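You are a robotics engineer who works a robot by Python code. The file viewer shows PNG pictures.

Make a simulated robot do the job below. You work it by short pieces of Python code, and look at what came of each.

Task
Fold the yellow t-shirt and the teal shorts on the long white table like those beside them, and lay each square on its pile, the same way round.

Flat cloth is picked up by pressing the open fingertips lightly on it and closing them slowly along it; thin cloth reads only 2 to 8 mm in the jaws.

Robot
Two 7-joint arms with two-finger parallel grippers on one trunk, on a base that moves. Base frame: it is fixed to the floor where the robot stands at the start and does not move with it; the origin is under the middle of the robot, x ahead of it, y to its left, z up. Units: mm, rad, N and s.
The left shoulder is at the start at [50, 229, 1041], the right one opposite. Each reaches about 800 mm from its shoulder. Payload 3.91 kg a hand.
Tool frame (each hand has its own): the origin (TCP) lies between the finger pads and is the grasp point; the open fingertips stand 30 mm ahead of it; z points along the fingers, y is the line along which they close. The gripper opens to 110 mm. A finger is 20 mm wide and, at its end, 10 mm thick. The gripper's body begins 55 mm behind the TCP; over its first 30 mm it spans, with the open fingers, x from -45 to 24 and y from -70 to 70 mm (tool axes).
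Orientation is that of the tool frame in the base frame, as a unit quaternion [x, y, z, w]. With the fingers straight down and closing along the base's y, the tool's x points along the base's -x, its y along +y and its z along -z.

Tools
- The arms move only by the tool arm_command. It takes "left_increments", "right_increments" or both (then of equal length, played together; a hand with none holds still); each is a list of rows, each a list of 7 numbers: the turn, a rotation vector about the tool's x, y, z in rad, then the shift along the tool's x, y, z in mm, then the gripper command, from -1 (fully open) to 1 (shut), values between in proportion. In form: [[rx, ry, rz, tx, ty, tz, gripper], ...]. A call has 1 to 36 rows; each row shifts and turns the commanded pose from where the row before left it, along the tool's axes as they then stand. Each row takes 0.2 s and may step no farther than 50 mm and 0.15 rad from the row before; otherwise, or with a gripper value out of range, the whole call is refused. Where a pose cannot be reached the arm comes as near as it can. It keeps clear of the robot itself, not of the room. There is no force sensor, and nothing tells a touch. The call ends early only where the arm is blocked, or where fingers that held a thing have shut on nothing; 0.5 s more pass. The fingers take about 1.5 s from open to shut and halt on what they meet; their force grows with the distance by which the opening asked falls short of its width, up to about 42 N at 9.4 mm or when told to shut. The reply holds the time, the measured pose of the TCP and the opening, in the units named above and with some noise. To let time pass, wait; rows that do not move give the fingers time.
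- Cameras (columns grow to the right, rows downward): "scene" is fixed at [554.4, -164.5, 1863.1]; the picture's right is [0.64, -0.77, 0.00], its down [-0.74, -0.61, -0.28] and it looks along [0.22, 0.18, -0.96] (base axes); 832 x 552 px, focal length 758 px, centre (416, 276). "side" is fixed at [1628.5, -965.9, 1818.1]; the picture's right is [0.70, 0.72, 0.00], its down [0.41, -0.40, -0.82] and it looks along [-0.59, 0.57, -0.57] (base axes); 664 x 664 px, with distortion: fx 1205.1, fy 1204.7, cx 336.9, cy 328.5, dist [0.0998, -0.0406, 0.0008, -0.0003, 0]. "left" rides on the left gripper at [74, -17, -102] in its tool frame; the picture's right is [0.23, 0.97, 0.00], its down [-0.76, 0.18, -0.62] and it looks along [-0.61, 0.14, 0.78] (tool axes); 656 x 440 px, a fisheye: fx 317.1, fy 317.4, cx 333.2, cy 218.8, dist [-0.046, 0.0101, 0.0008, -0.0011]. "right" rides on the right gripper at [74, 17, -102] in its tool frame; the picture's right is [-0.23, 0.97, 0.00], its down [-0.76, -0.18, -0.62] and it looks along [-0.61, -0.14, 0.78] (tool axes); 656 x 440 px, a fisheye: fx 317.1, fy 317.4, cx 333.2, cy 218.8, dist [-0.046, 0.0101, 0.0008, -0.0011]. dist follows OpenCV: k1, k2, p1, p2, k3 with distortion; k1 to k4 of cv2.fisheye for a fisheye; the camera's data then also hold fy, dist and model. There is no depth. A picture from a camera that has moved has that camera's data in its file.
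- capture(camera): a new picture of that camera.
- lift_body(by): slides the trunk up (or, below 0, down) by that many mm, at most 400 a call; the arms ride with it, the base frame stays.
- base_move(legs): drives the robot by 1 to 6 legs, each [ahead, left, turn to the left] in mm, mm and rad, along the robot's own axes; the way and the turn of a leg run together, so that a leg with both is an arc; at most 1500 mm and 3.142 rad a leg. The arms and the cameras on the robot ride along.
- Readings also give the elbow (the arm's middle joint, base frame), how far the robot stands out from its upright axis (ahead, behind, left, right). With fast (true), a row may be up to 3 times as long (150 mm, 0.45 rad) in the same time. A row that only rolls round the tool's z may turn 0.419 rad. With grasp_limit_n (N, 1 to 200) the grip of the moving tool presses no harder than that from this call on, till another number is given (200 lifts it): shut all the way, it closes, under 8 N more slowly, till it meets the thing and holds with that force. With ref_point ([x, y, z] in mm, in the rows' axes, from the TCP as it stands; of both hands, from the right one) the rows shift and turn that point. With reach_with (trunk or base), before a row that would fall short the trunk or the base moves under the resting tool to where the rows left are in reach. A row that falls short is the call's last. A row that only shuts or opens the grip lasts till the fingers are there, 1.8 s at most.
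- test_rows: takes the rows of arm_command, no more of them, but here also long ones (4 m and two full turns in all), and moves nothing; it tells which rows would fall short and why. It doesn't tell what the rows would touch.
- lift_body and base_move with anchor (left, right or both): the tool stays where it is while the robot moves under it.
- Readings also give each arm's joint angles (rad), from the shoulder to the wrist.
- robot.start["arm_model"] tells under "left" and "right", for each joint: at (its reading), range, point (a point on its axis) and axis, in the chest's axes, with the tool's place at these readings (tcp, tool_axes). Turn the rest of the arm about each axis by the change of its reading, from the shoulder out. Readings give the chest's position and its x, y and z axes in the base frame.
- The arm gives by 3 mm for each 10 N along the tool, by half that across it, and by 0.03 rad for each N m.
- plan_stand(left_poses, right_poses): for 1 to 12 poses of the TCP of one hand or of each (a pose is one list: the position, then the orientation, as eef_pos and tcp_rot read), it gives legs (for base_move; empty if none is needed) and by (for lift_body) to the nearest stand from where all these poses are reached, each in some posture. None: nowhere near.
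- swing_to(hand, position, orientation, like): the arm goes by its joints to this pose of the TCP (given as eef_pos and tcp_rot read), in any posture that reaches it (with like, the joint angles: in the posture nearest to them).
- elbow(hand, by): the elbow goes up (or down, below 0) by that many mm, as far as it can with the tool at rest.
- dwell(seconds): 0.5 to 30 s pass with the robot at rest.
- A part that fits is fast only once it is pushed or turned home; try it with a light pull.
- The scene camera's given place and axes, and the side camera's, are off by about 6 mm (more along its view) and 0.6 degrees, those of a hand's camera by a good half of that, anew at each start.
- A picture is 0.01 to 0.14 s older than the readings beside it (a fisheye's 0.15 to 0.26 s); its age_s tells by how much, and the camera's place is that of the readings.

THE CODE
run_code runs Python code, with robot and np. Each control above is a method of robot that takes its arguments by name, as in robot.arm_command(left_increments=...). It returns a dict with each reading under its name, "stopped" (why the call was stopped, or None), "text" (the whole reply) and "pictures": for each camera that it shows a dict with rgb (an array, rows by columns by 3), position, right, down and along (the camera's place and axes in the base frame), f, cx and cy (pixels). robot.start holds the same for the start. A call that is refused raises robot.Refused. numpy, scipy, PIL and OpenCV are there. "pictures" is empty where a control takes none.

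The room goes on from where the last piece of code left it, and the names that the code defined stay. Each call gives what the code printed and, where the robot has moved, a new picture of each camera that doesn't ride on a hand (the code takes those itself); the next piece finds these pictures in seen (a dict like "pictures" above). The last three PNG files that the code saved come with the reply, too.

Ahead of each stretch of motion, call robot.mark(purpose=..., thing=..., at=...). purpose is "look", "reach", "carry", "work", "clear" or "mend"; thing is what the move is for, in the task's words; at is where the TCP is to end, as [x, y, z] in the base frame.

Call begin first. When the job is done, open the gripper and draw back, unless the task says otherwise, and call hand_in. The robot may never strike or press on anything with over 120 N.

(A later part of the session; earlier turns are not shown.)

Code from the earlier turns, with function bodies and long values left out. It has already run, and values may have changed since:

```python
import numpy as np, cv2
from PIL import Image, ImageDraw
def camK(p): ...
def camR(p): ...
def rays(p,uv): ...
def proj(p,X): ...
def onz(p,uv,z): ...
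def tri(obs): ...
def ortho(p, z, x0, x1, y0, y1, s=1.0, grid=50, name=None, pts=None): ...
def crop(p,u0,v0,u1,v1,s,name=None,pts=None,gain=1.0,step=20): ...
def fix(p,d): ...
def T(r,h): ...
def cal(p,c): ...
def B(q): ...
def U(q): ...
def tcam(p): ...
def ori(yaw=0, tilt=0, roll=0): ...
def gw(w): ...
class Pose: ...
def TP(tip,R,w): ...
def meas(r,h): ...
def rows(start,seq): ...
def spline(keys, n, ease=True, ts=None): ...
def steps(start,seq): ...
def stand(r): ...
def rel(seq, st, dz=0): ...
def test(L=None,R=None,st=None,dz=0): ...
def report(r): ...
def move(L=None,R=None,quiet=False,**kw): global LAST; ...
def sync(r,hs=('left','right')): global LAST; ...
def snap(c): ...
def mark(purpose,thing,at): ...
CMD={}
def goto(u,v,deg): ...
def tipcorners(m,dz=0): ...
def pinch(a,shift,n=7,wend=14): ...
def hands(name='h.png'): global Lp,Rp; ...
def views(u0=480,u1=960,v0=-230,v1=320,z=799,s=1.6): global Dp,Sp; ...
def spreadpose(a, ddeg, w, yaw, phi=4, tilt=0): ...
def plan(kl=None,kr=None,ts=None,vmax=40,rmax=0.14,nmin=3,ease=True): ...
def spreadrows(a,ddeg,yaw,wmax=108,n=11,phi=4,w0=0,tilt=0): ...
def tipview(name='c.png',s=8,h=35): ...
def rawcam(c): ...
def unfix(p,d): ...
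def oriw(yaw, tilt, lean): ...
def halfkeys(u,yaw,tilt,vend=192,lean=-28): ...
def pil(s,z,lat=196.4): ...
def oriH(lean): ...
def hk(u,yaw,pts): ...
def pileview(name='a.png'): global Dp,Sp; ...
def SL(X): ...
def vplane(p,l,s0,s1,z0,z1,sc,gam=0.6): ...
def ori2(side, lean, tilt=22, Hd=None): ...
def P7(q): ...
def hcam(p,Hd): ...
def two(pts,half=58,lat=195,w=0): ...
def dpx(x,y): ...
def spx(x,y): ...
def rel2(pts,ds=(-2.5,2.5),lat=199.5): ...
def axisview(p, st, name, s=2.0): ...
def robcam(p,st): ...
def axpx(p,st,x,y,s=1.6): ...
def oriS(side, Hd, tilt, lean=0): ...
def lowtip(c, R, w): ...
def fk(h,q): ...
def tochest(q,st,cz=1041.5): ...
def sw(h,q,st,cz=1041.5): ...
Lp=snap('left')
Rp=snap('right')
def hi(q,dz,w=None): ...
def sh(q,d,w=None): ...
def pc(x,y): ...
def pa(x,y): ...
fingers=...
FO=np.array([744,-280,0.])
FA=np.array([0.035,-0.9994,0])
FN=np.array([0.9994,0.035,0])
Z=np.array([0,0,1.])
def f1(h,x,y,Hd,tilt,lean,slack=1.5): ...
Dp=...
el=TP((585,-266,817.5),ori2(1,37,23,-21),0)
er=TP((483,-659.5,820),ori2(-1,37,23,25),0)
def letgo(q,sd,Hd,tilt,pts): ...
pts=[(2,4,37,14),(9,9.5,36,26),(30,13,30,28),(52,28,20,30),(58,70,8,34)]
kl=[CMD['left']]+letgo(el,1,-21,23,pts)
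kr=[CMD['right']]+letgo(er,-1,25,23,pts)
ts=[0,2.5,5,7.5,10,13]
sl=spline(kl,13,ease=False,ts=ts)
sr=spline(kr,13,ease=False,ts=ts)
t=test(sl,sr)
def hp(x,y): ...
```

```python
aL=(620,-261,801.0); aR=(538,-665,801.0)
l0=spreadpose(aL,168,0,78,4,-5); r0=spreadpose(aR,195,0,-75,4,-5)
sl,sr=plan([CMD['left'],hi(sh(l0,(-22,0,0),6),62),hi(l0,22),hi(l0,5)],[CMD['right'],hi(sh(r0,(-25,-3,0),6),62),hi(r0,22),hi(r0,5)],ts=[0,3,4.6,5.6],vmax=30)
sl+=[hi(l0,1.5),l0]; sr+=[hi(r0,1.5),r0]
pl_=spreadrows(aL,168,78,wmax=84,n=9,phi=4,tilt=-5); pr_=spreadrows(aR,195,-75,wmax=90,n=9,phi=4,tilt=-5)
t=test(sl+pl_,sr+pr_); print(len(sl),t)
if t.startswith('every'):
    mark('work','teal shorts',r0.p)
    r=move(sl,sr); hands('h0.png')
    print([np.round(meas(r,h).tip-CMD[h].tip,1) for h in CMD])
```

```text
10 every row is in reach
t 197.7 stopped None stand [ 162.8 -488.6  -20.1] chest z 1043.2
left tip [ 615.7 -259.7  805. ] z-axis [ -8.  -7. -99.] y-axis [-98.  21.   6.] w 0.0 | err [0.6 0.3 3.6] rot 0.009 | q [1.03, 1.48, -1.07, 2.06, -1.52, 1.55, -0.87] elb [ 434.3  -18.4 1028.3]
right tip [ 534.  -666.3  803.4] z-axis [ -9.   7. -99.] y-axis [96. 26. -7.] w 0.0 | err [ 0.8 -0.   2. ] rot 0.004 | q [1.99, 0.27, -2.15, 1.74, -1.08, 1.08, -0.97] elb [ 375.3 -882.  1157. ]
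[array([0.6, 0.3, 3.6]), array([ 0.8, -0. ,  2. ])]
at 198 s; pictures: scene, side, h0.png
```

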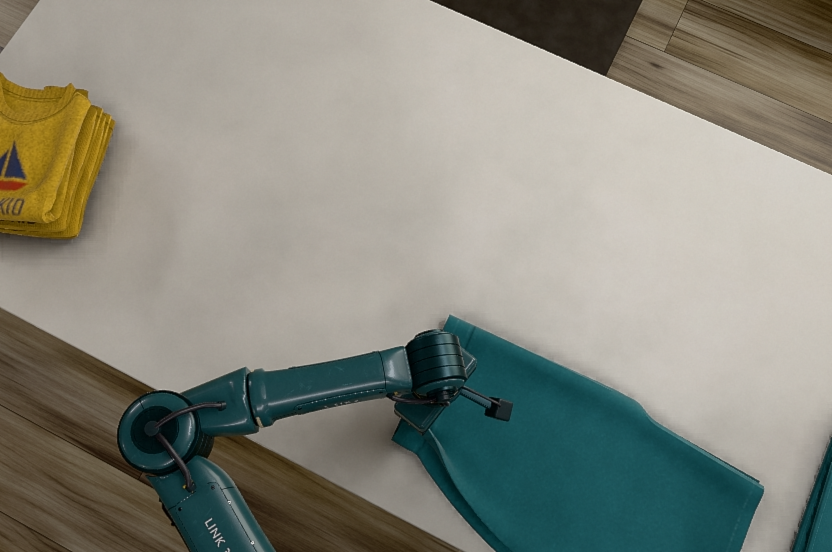

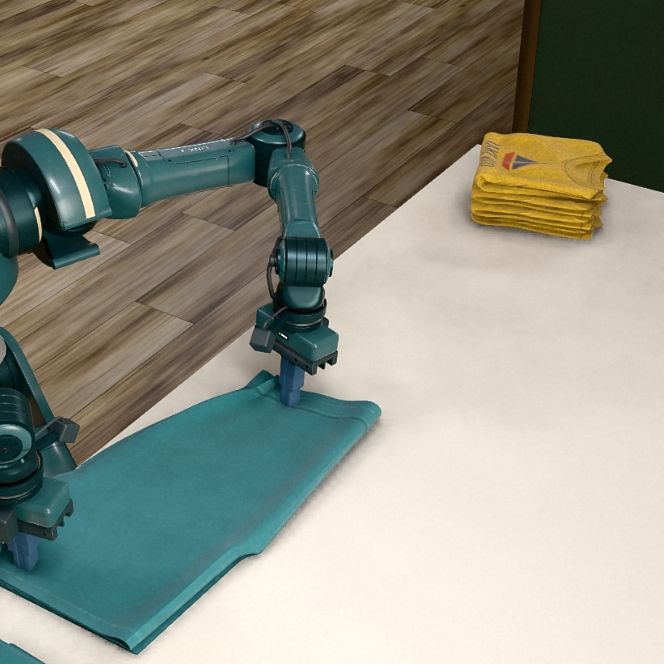

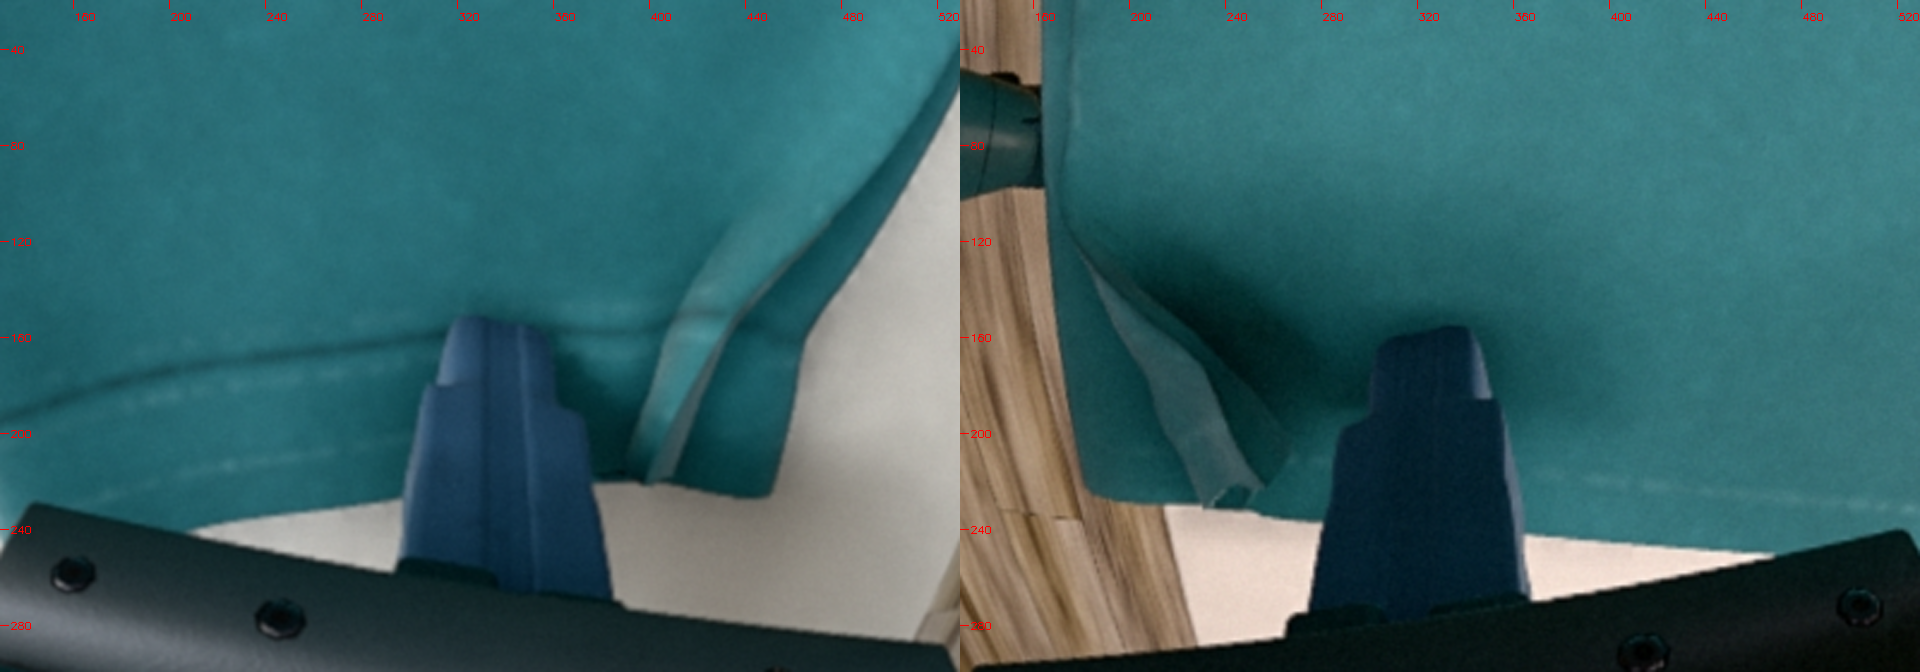

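```python
pl_=[hi(q,1.0) for q in pl_]
r=move(pl_,pr_); hands()
```

```text
t 200.1 stopped None stand [ 162.8 -488.7  -20.1] chest z 1043.7
left tip [ 576.3 -251.5  807.7] z-axis [ -8.  -7. -99.] y-axis [-98.  21.   6.] w 84.0 | err [ 2.1 -0.3  2.4] rot 0.011 | q [1.0, 1.61, -1.08, 2.21, -1.49, 1.48, -0.83] elb [ 403.    -3.7 1048.9]
right tip [ 492.3 -677.5  806.1] z-axis [ -8.   7. -99.] y-axis [96. 26. -6.] w 90.5 | err [2.4 0.4 1.6] rot 0.014 | q [2.06, 0.36, -2.19, 1.94, -1.13, 1.02, -0.89] elb [ 352.  -902.1 1172.8]
at 200 s; pictures: scene, side, h.png
```

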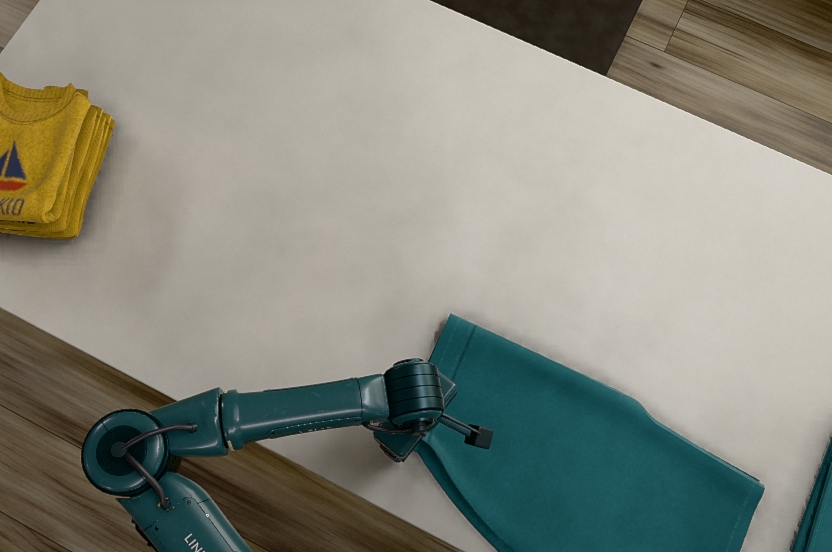

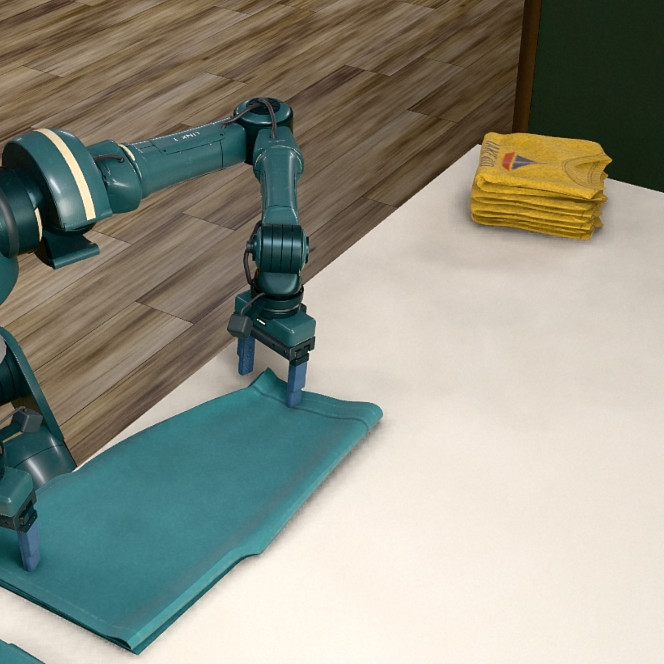

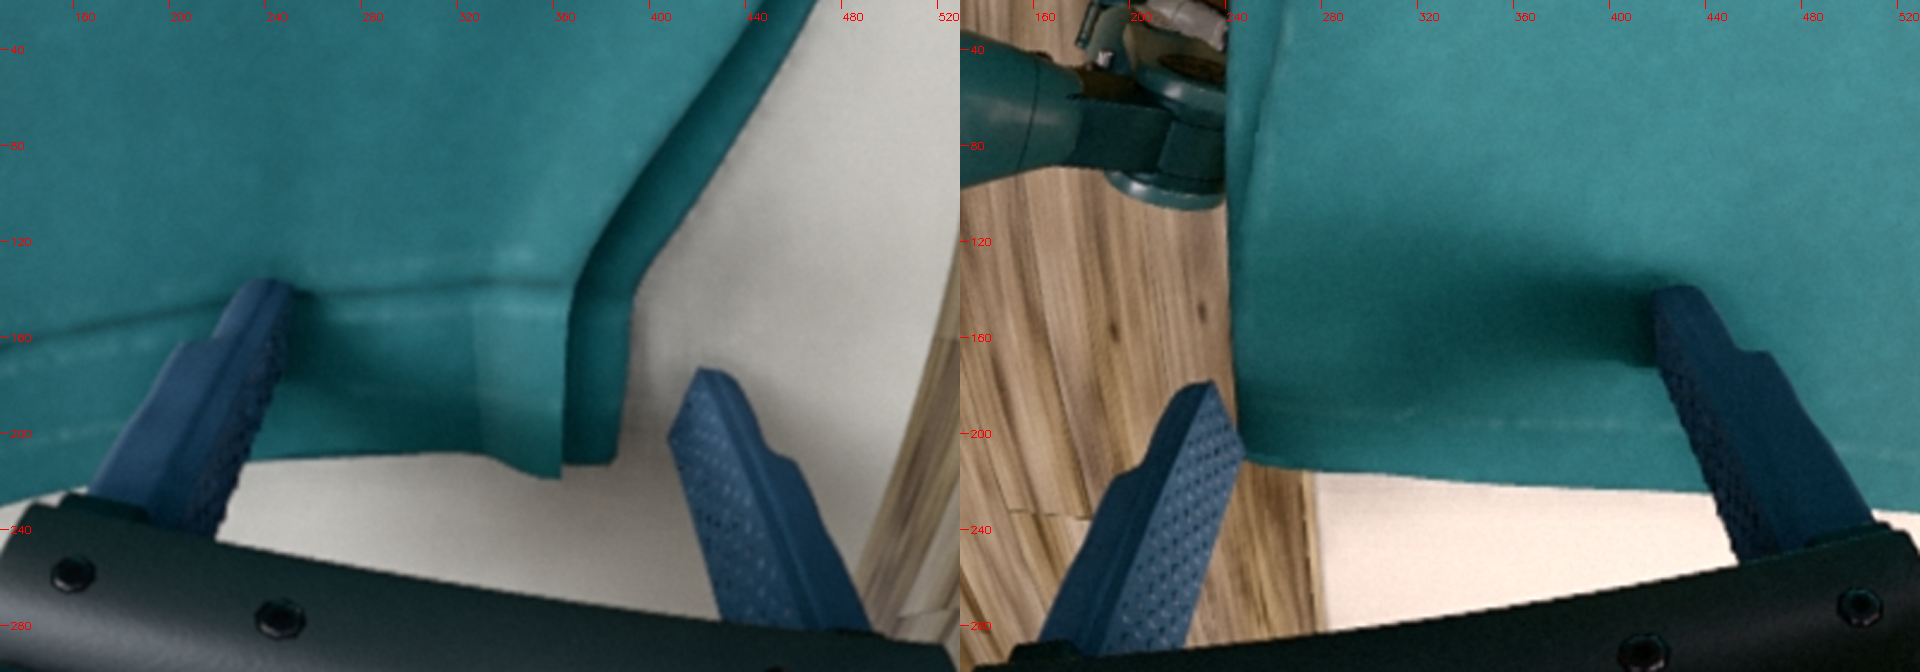

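```python
Sp=snap('scene'); Dp=snap('side')
crop(Dp,220,340,400,450,8,'b.png')
Image.fromarray(np.hstack([ortho(Lp,803,480,780,-380,-180,3,20),ortho(Rp,802,420,760,-760,-460,3,20)[:900]])).save('a.png')
```

```text
at 200 s; pictures: b.png, a.png
```

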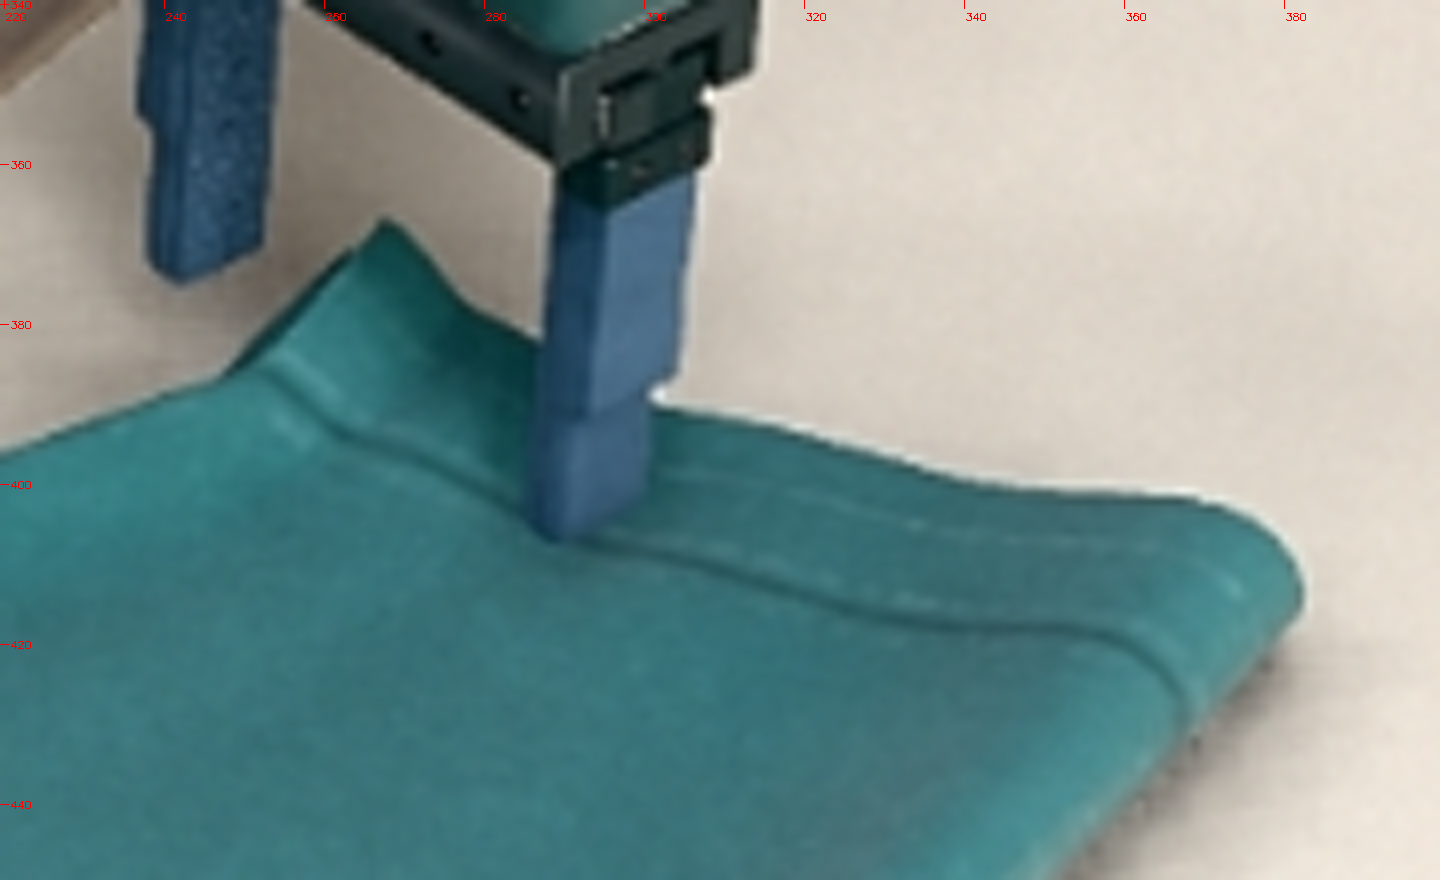

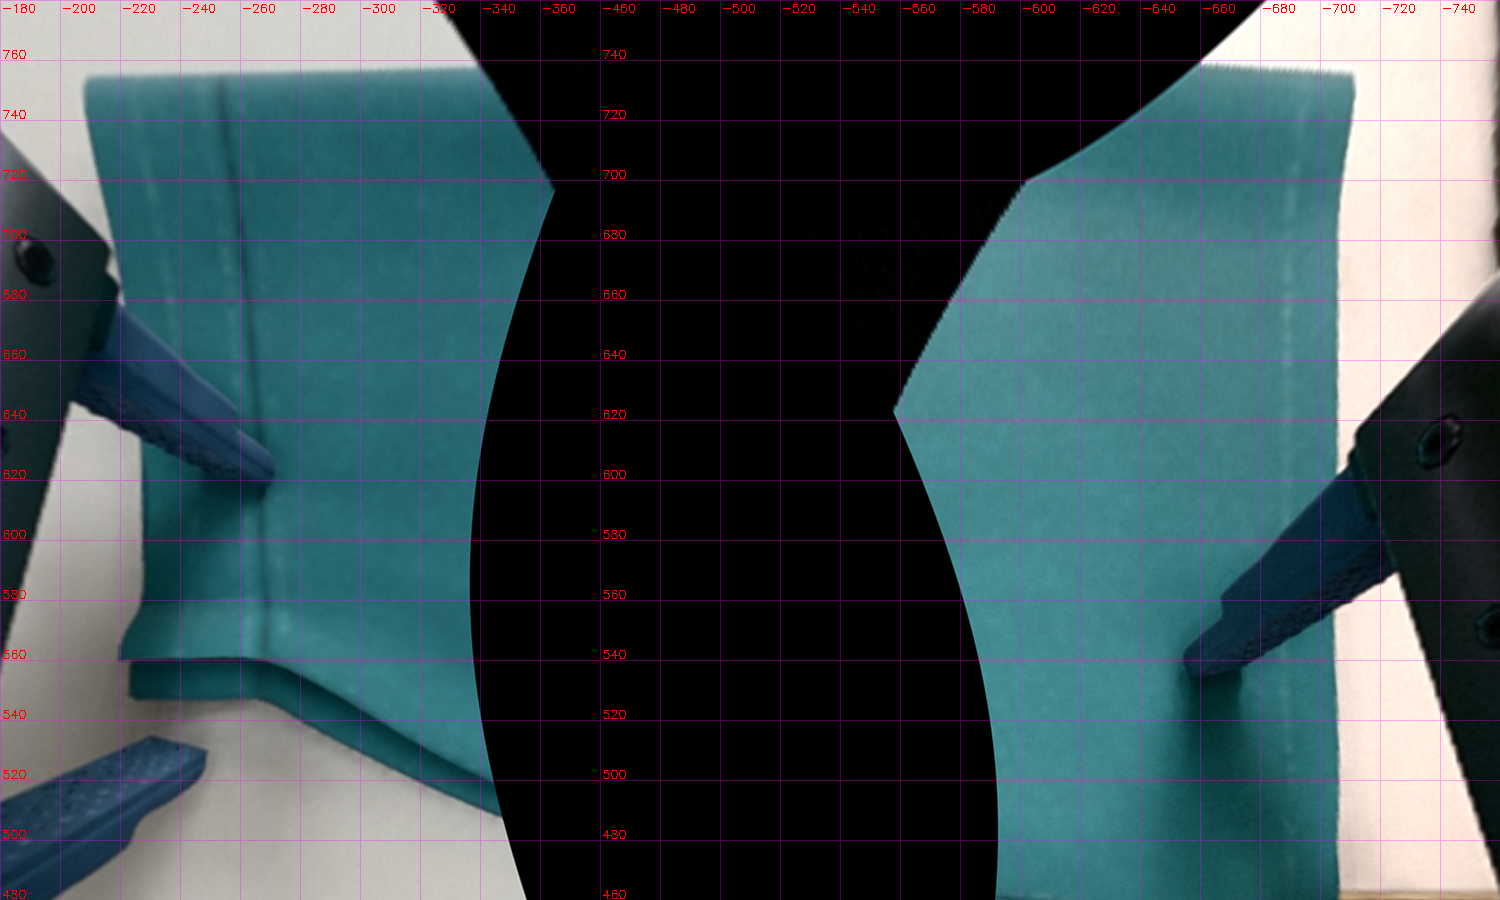

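```python
def FP(a,n,z): return FO+FA*a+FN*n+Z*z
HD2=-88
NL,NR=-63,-276     # grips across the legs
print(FP(420,NL,0),FP(420,NR,0))
AF=219.5; AG=379
def f2(sd,x,y,lean,tl=3,w=0): return TP(FP(AF+(AG-AF)*x,NL if sd>0 else NR+(1.5 if abs(x)<1 else 0),803+(AG-AF)*y),ori2(sd,lean,tl,HD2),w)
prof=[(1,0,0),(0.90,0.17,2),(0.66,0.50,6),(0.33,0.80,10),(0.0,0.93,15),(-0.30,0.80,21),(-0.56,0.51,28),(-0.77,0.27,33),(-0.92,0.12,36),(-1.3,0.25,20)]
KL=[f2(1,*p) for p in prof]; KR=[f2(-1,*p) for p in prof]
pkl=TP(FP(205,-25,805),ori2(1,0,3,HD2),40); pkr=TP(FP(205,-255,805),ori2(-1,0,3,HD2),40)
def chain(kl,kr,st):
    a,b=plan(kl,kr,vmax=60,rmax=0.2); return test([kl[0]]+a,[kr[0]]+b,st=st)
print('here, first half',chain(KL[:5],KR[:5],None)[:200])
print('here, all',chain(KL[3:],KR[3:],None)[:300])
for st in [(150,-300,-20),(140,-330,-15),(130,-350,-10),(160,-280,-25),(120,-320,-20),(150,-350,-5),(140,-300,-30)]:
    print(st,[sw('left',q,st) for q in (KL[4],pkl,KL[8])],'|',chain(KL[4:]+[pkl],KR[4:]+[pkr],st)[:220])
```

```text
[ 695.7 -702.     0. ] [ 482.9 -709.4    0. ]
here, first half every row is in reach
here, all right hand would fall short: row 5, 6, 7, 8, 9 (row 5: joint 2 at its end (1 is at the shoulder); short by 53.0 mm and 0.105 rad; no clear posture reaches the last pose from here; it does with the base 0.0 mm ahead and 200.0 to the left; with reach_with the robot looks for a place from which the row
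(150, -300, -20) [558, 601, 435] | every row is in reach
(140, -330, -15) [568, 611, 457] | every row is in reach
(130, -350, -10) [584, 627, 482] | left hand would fall short: row 13 (row 13: the arm is stretched; short by 18.0 mm and 0.017 rad; no clear posture reaches the last pose from here; it does with the base 100.0 mm ahead and 0.0 to the left; it does with t
(160, -280, -25) [543, 586, 412] | every row is in reach
(120, -320, -20) [569, 612, 459] | every row is in reach
(150, -350, -5) [587, 630, 483] | left hand would fall short: row 13 (row 13: joint 2 at its end (1 is at the shoulder); short by 22.0 mm and 0.017 rad; no clear posture reaches the last pose from here; it does with the base 100.0 mm ahead and 0.0 to the
(140, -300, -30) [526, 568, 407] | right hand would fall short: row 7, 8 (row 7: joint 2, 6 at its end (1 is at the shoulder); short by 46.0 mm and 0.105 rad; another posture of the arm reaches the last pose; with reach_with the robot looks for a place fr
at 200 s; pictures: scene, side
```

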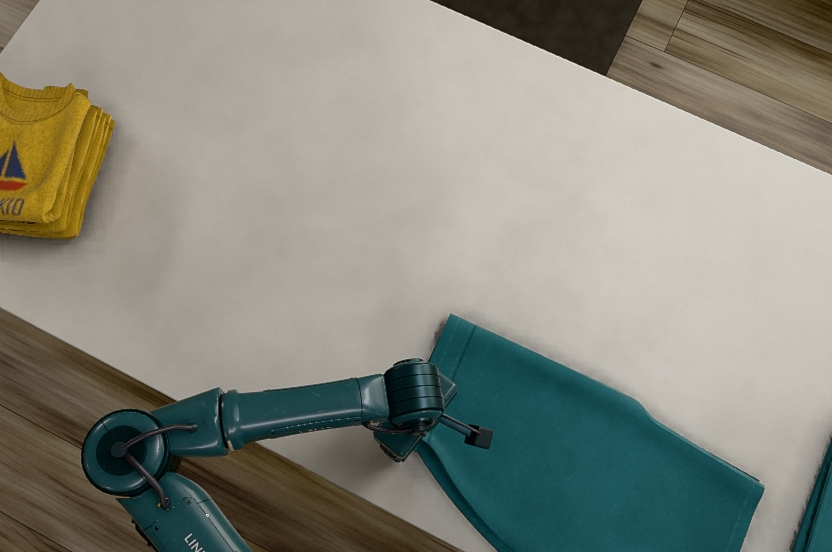

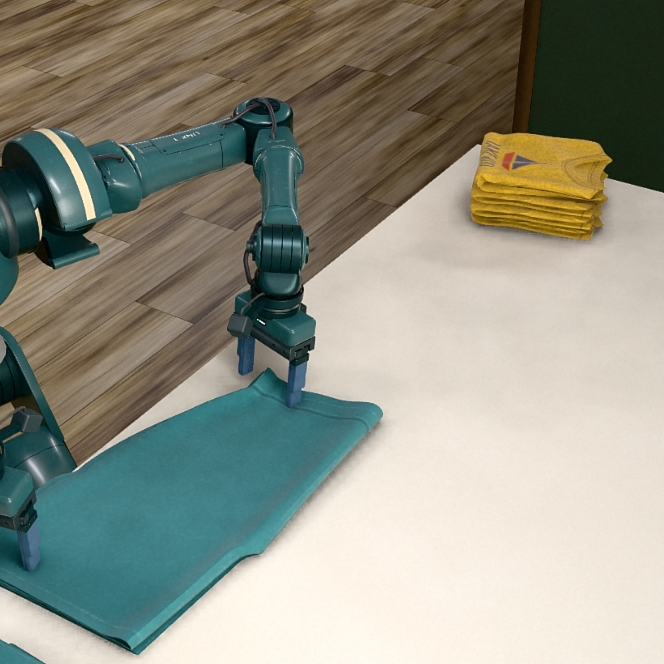

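```python
W2=38
hl=TP((696,-702+7+W2/2,799.3),ori2(1,0,3,-89),W2); hr=TP((483,-704+7+W2/2,799.3),ori2(-1,0,3,-89),W2)
c_l,c_r=CMD['left'],CMD['right']
kl=[c_l,hi(c_l,32,80),TP((640,-420,875),ori2(1,0,4,-45),55),TP((692,-630,860),ori2(1,0,3,-84),40),hi(hl,24)]
kr=[c_r,hi(c_r,32,86),TP((487,-678,858),ori2(-1,0,4,-32),58),TP((483,-678,850),ori2(-1,0,3,-82),40),hi(hr,24)]
sl,sr=plan(kl,kr,ts=[0,1.3,4.2,7.2,8.6],vmax=48,rmax=0.149)
t=test(sl+[hl],sr+[hr]); print(len(sl),t)
if t.startswith('every'):
    mark('reach','teal shorts',hr.p)
    r=move(sl,sr); hands()
    Image.fromarray(np.hstack([ortho(Lp,803,620,760,-750,-610,5,20,pts=fingers(hl)),ortho(Rp,802,420,560,-750,-610,5,20,pts=fingers(hr))])).save('b.png')
    views(400,860,-800,-150,803,1.45)
```

```text
22 every row is in reach
t 205.0 stopped None stand [ 162.8 -488.7  -20.1] chest z 1042.5
left tip [ 695.9 -675.6  823.1] z-axis [  -5.   -0. -100.] y-axis [ -2. 100.  -0.] w 40.0 | err [-0.1  0.4 -0.2] rot 0.002 | q [1.49, 0.04, -1.39, 0.9, -1.7, 1.67, -1.93] elb [ 578.5 -404.9 1020.1]
right tip [ 483.6 -678.2  822.5] z-axis [   5.    0. -100.] y-axis [   2. -100.   -0.] w 39.8 | err [ 0.6 -0.2 -0.8] rot 0.006 | q [2.25, 0.3, -2.29, 2.08, -1.17, 0.87, 1.05] elb [ 335.2 -877.6 1220.9]
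at 205 s; pictures: scene, side, h.png, b.png, a.png
```

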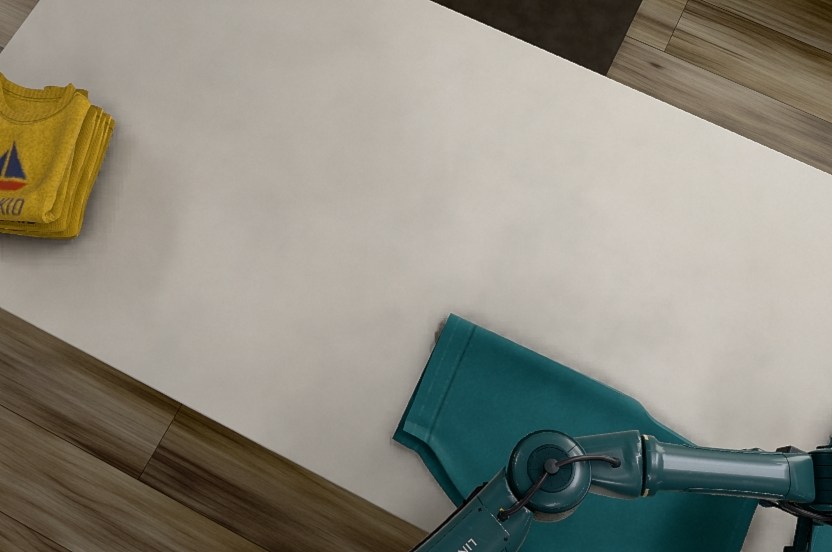

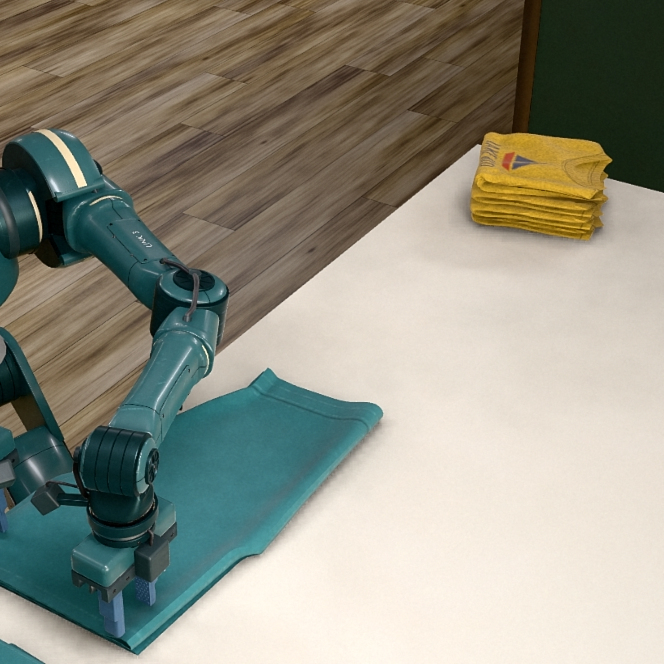

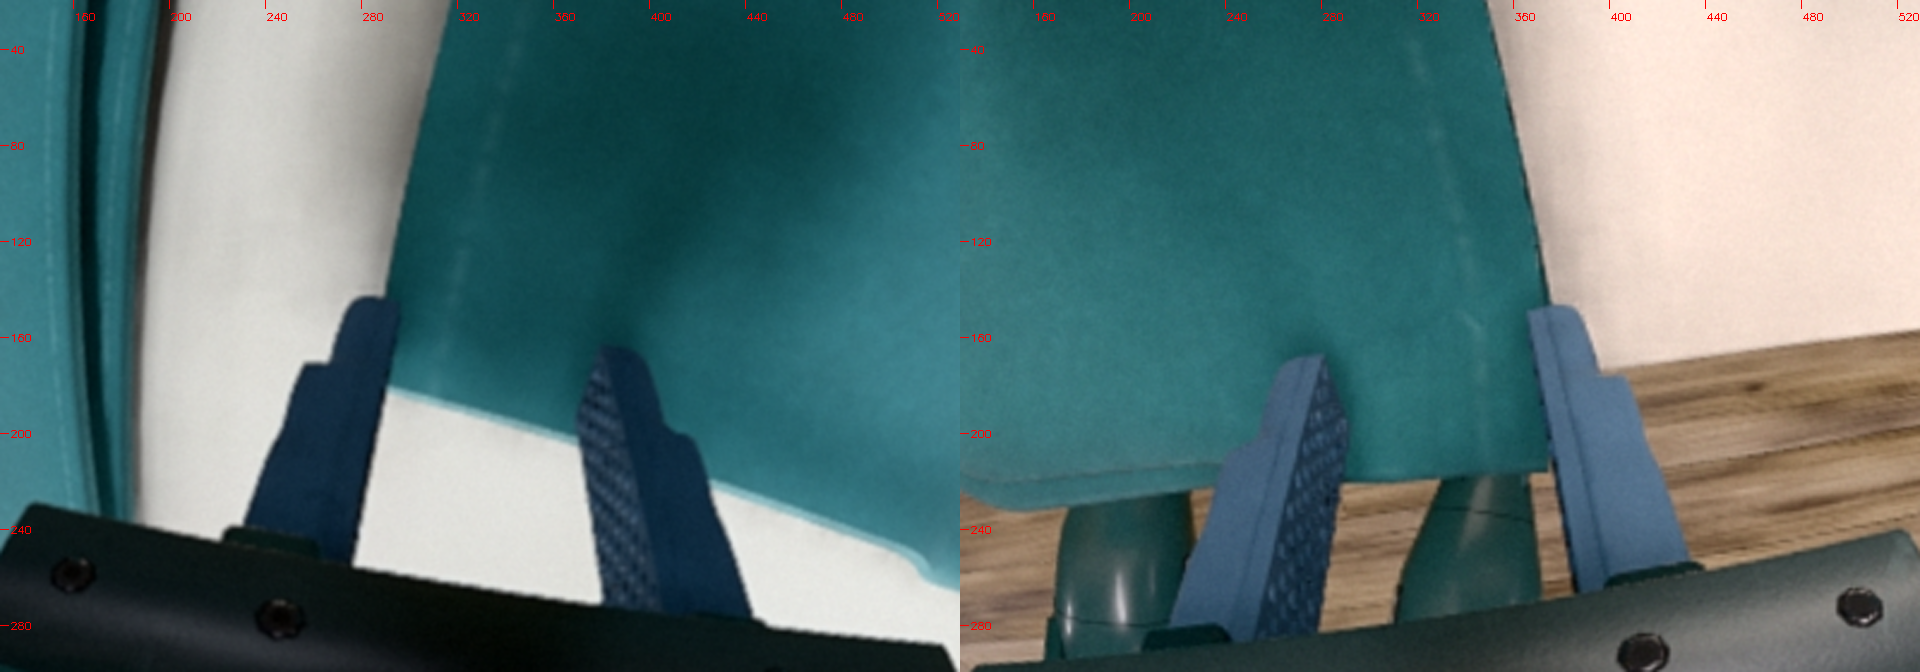

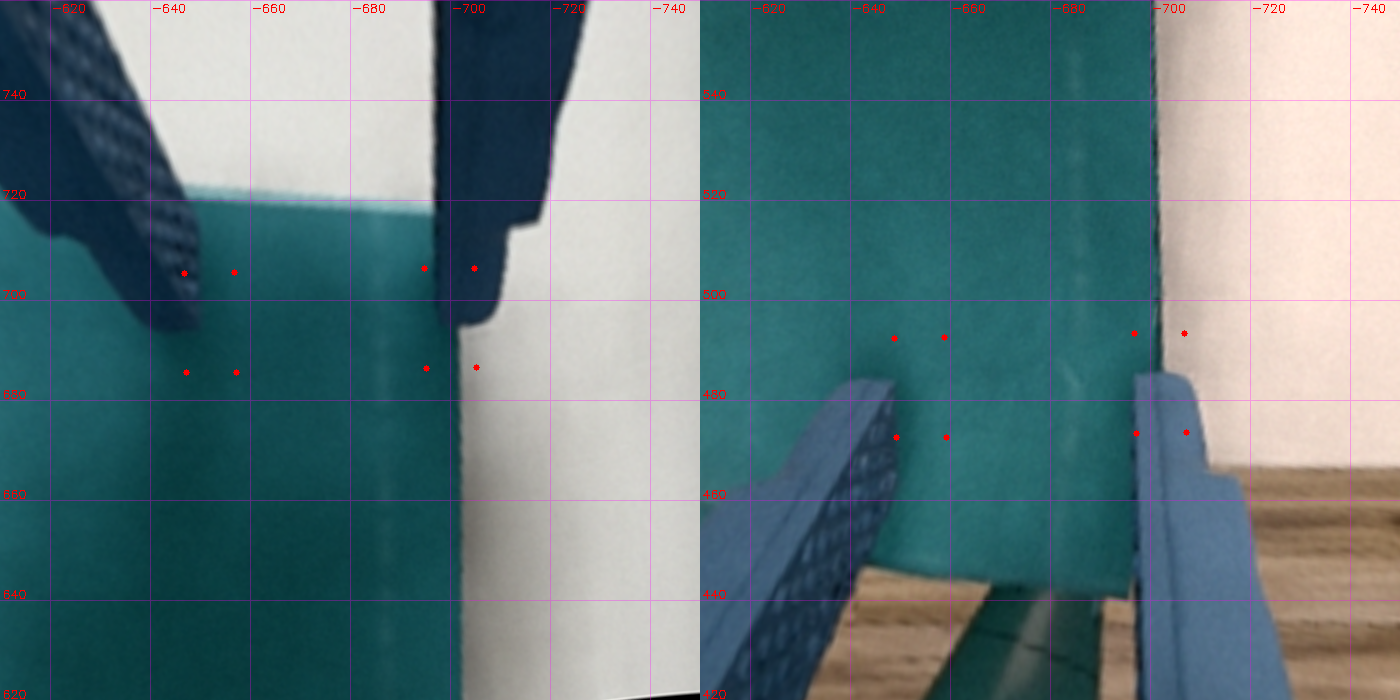

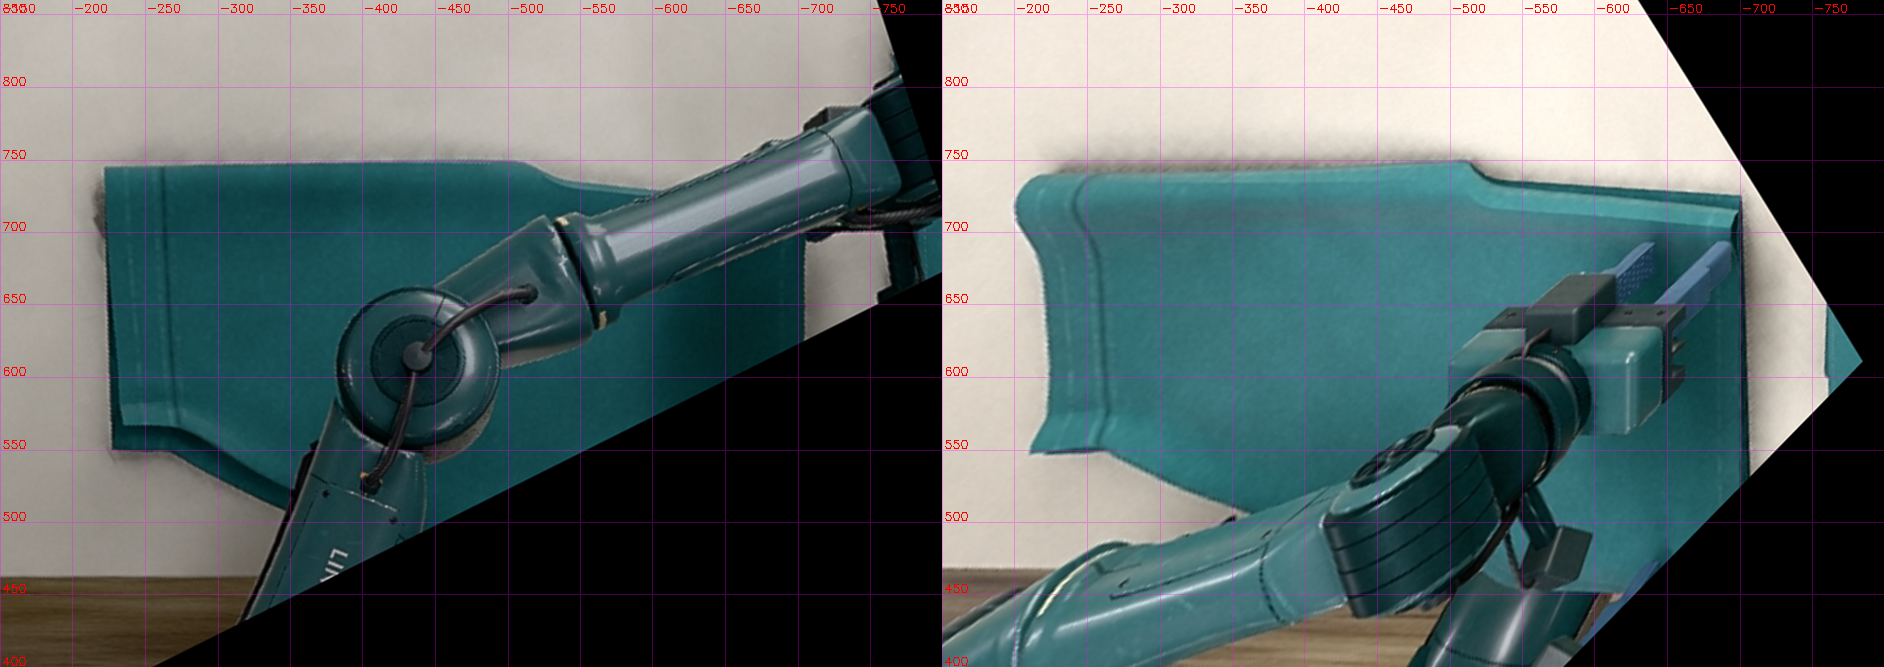

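```python
PD=Lp
hl=sh(hl,(0,3,0)); hr=sh(hr,(0,3,0))
sl=[hi(hl,14),hi(hl,6),hi(hl,2),hl]; sr=[hi(hr,14),hi(hr,6),hi(hr,2),hr]
r=move(sl,sr); hands()
```

```text
t 206.1 stopped None stand [ 162.8 -488.6  -20.1] chest z 1042.7
left tip [ 695.5 -673.   802.4] z-axis [  -5.   -1. -100.] y-axis [ -2. 100.  -1.] w 38.0 | err [-0.5  0.   3.1] rot 0.006 | q [1.45, 0.05, -1.4, 0.92, -1.71, 1.64, -1.93] elb [ 578.3 -400.7 1010. ]
right tip [ 483.6 -675.3  803.7] z-axis [   6.    0. -100.] y-axis [   2. -100.   -0.] w 38.0 | err [ 0.6 -0.3  4.4] rot 0.004 | q [2.17, 0.3, -2.27, 2.08, -1.28, 0.88, 1.12] elb [ 347.4 -881.6 1203.1]
at 206 s; pictures: scene, side, h.png
```

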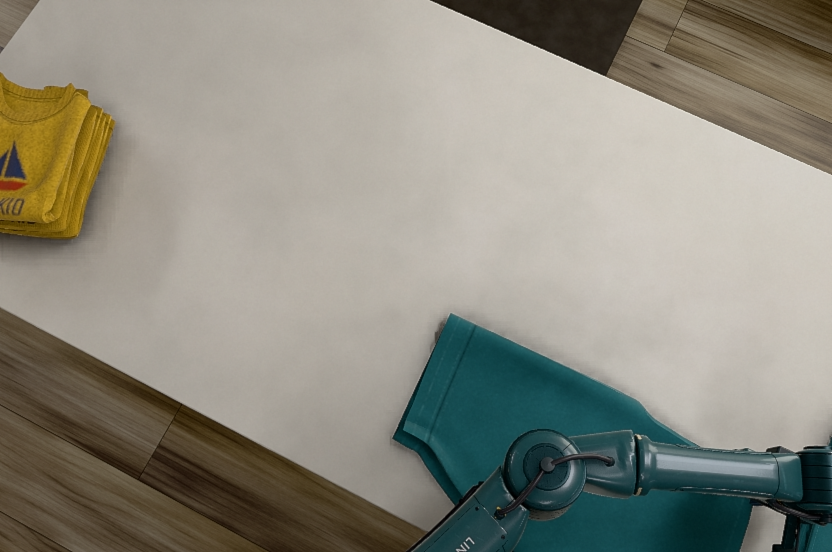

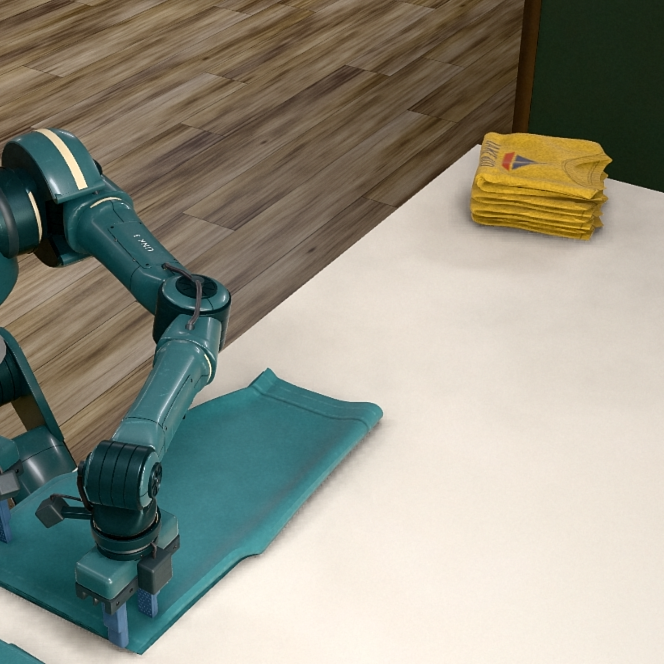

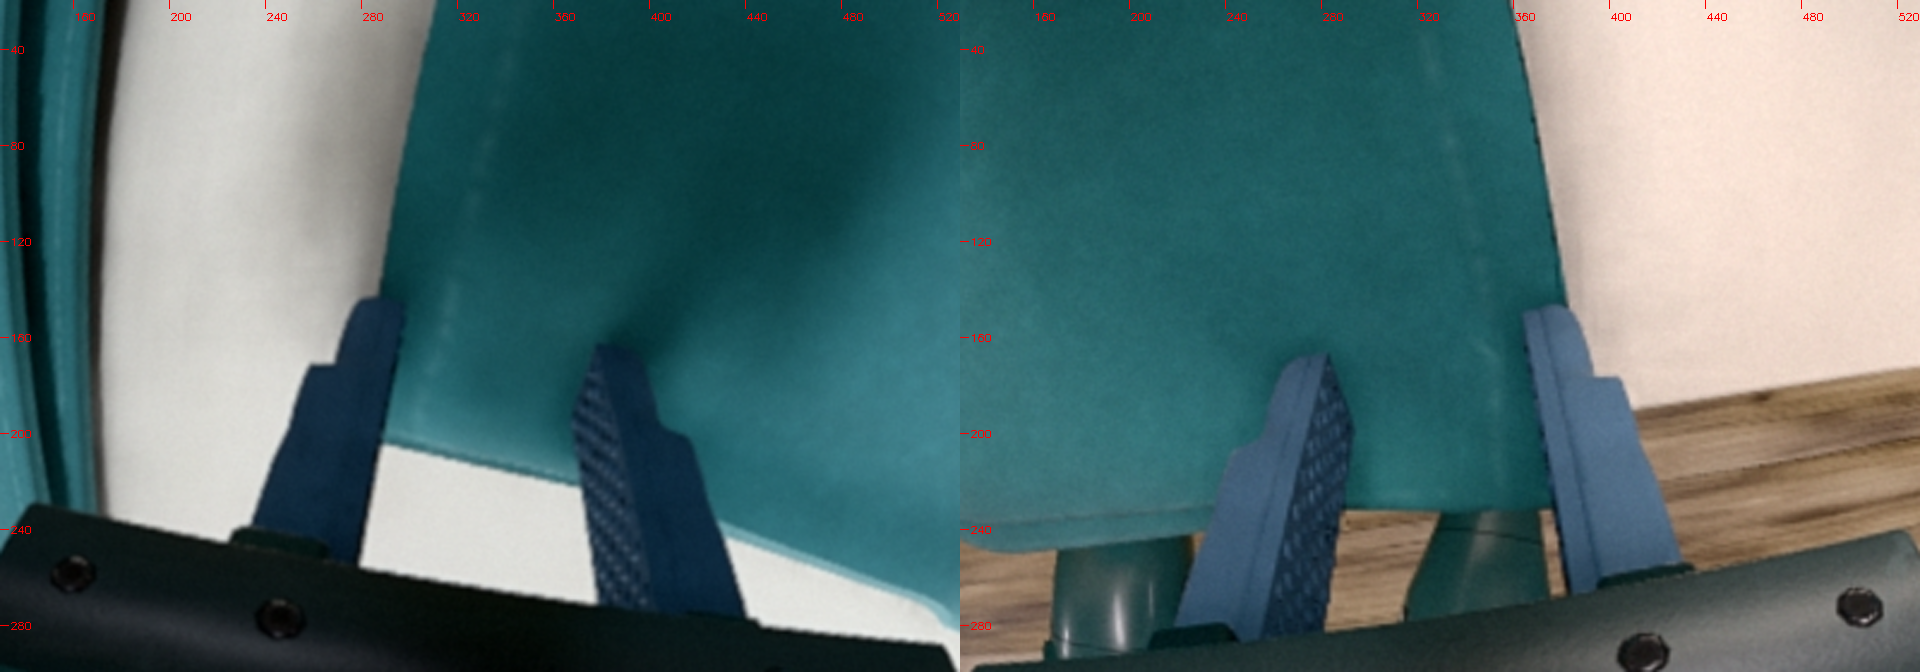

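```python
hr=hi(hr,0.8)
sl=pinch(hl,(-0.3,14,0)); sr=pinch(hr,(-0.3,14,0))
mark('work','teal shorts',sr[-1].p)
r=move(sl,sr); hands()
Dp=snap('side'); crop(Dp,0,440,280,664,5,'b.png')
```

```text
t 208.2 stopped None stand [ 162.8 -488.7  -20.1] chest z 1042.5
left tip [ 695.8 -659.6  801.7] z-axis [  -4.   -1. -100.] y-axis [ -2. 100.  -0.] w 2.1 | err [ 0.1 -0.6  2.4] rot 0.011 | q [1.45, 0.11, -1.41, 1.0, -1.71, 1.64, -1.9] elb [ 584.6 -383.8 1007. ]
right tip [ 483.8 -662.6  803.5] z-axis [   5.   -0. -100.] y-axis [   1. -100.    0.] w 4.4 | err [ 1.1 -1.6  3.4] rot 0.007 | q [2.17, 0.26, -2.25, 2.07, -1.27, 0.88, 1.16] elb [ 355.2 -871.  1204.1]
at 208 s; pictures: scene, side, h.png, b.png
```

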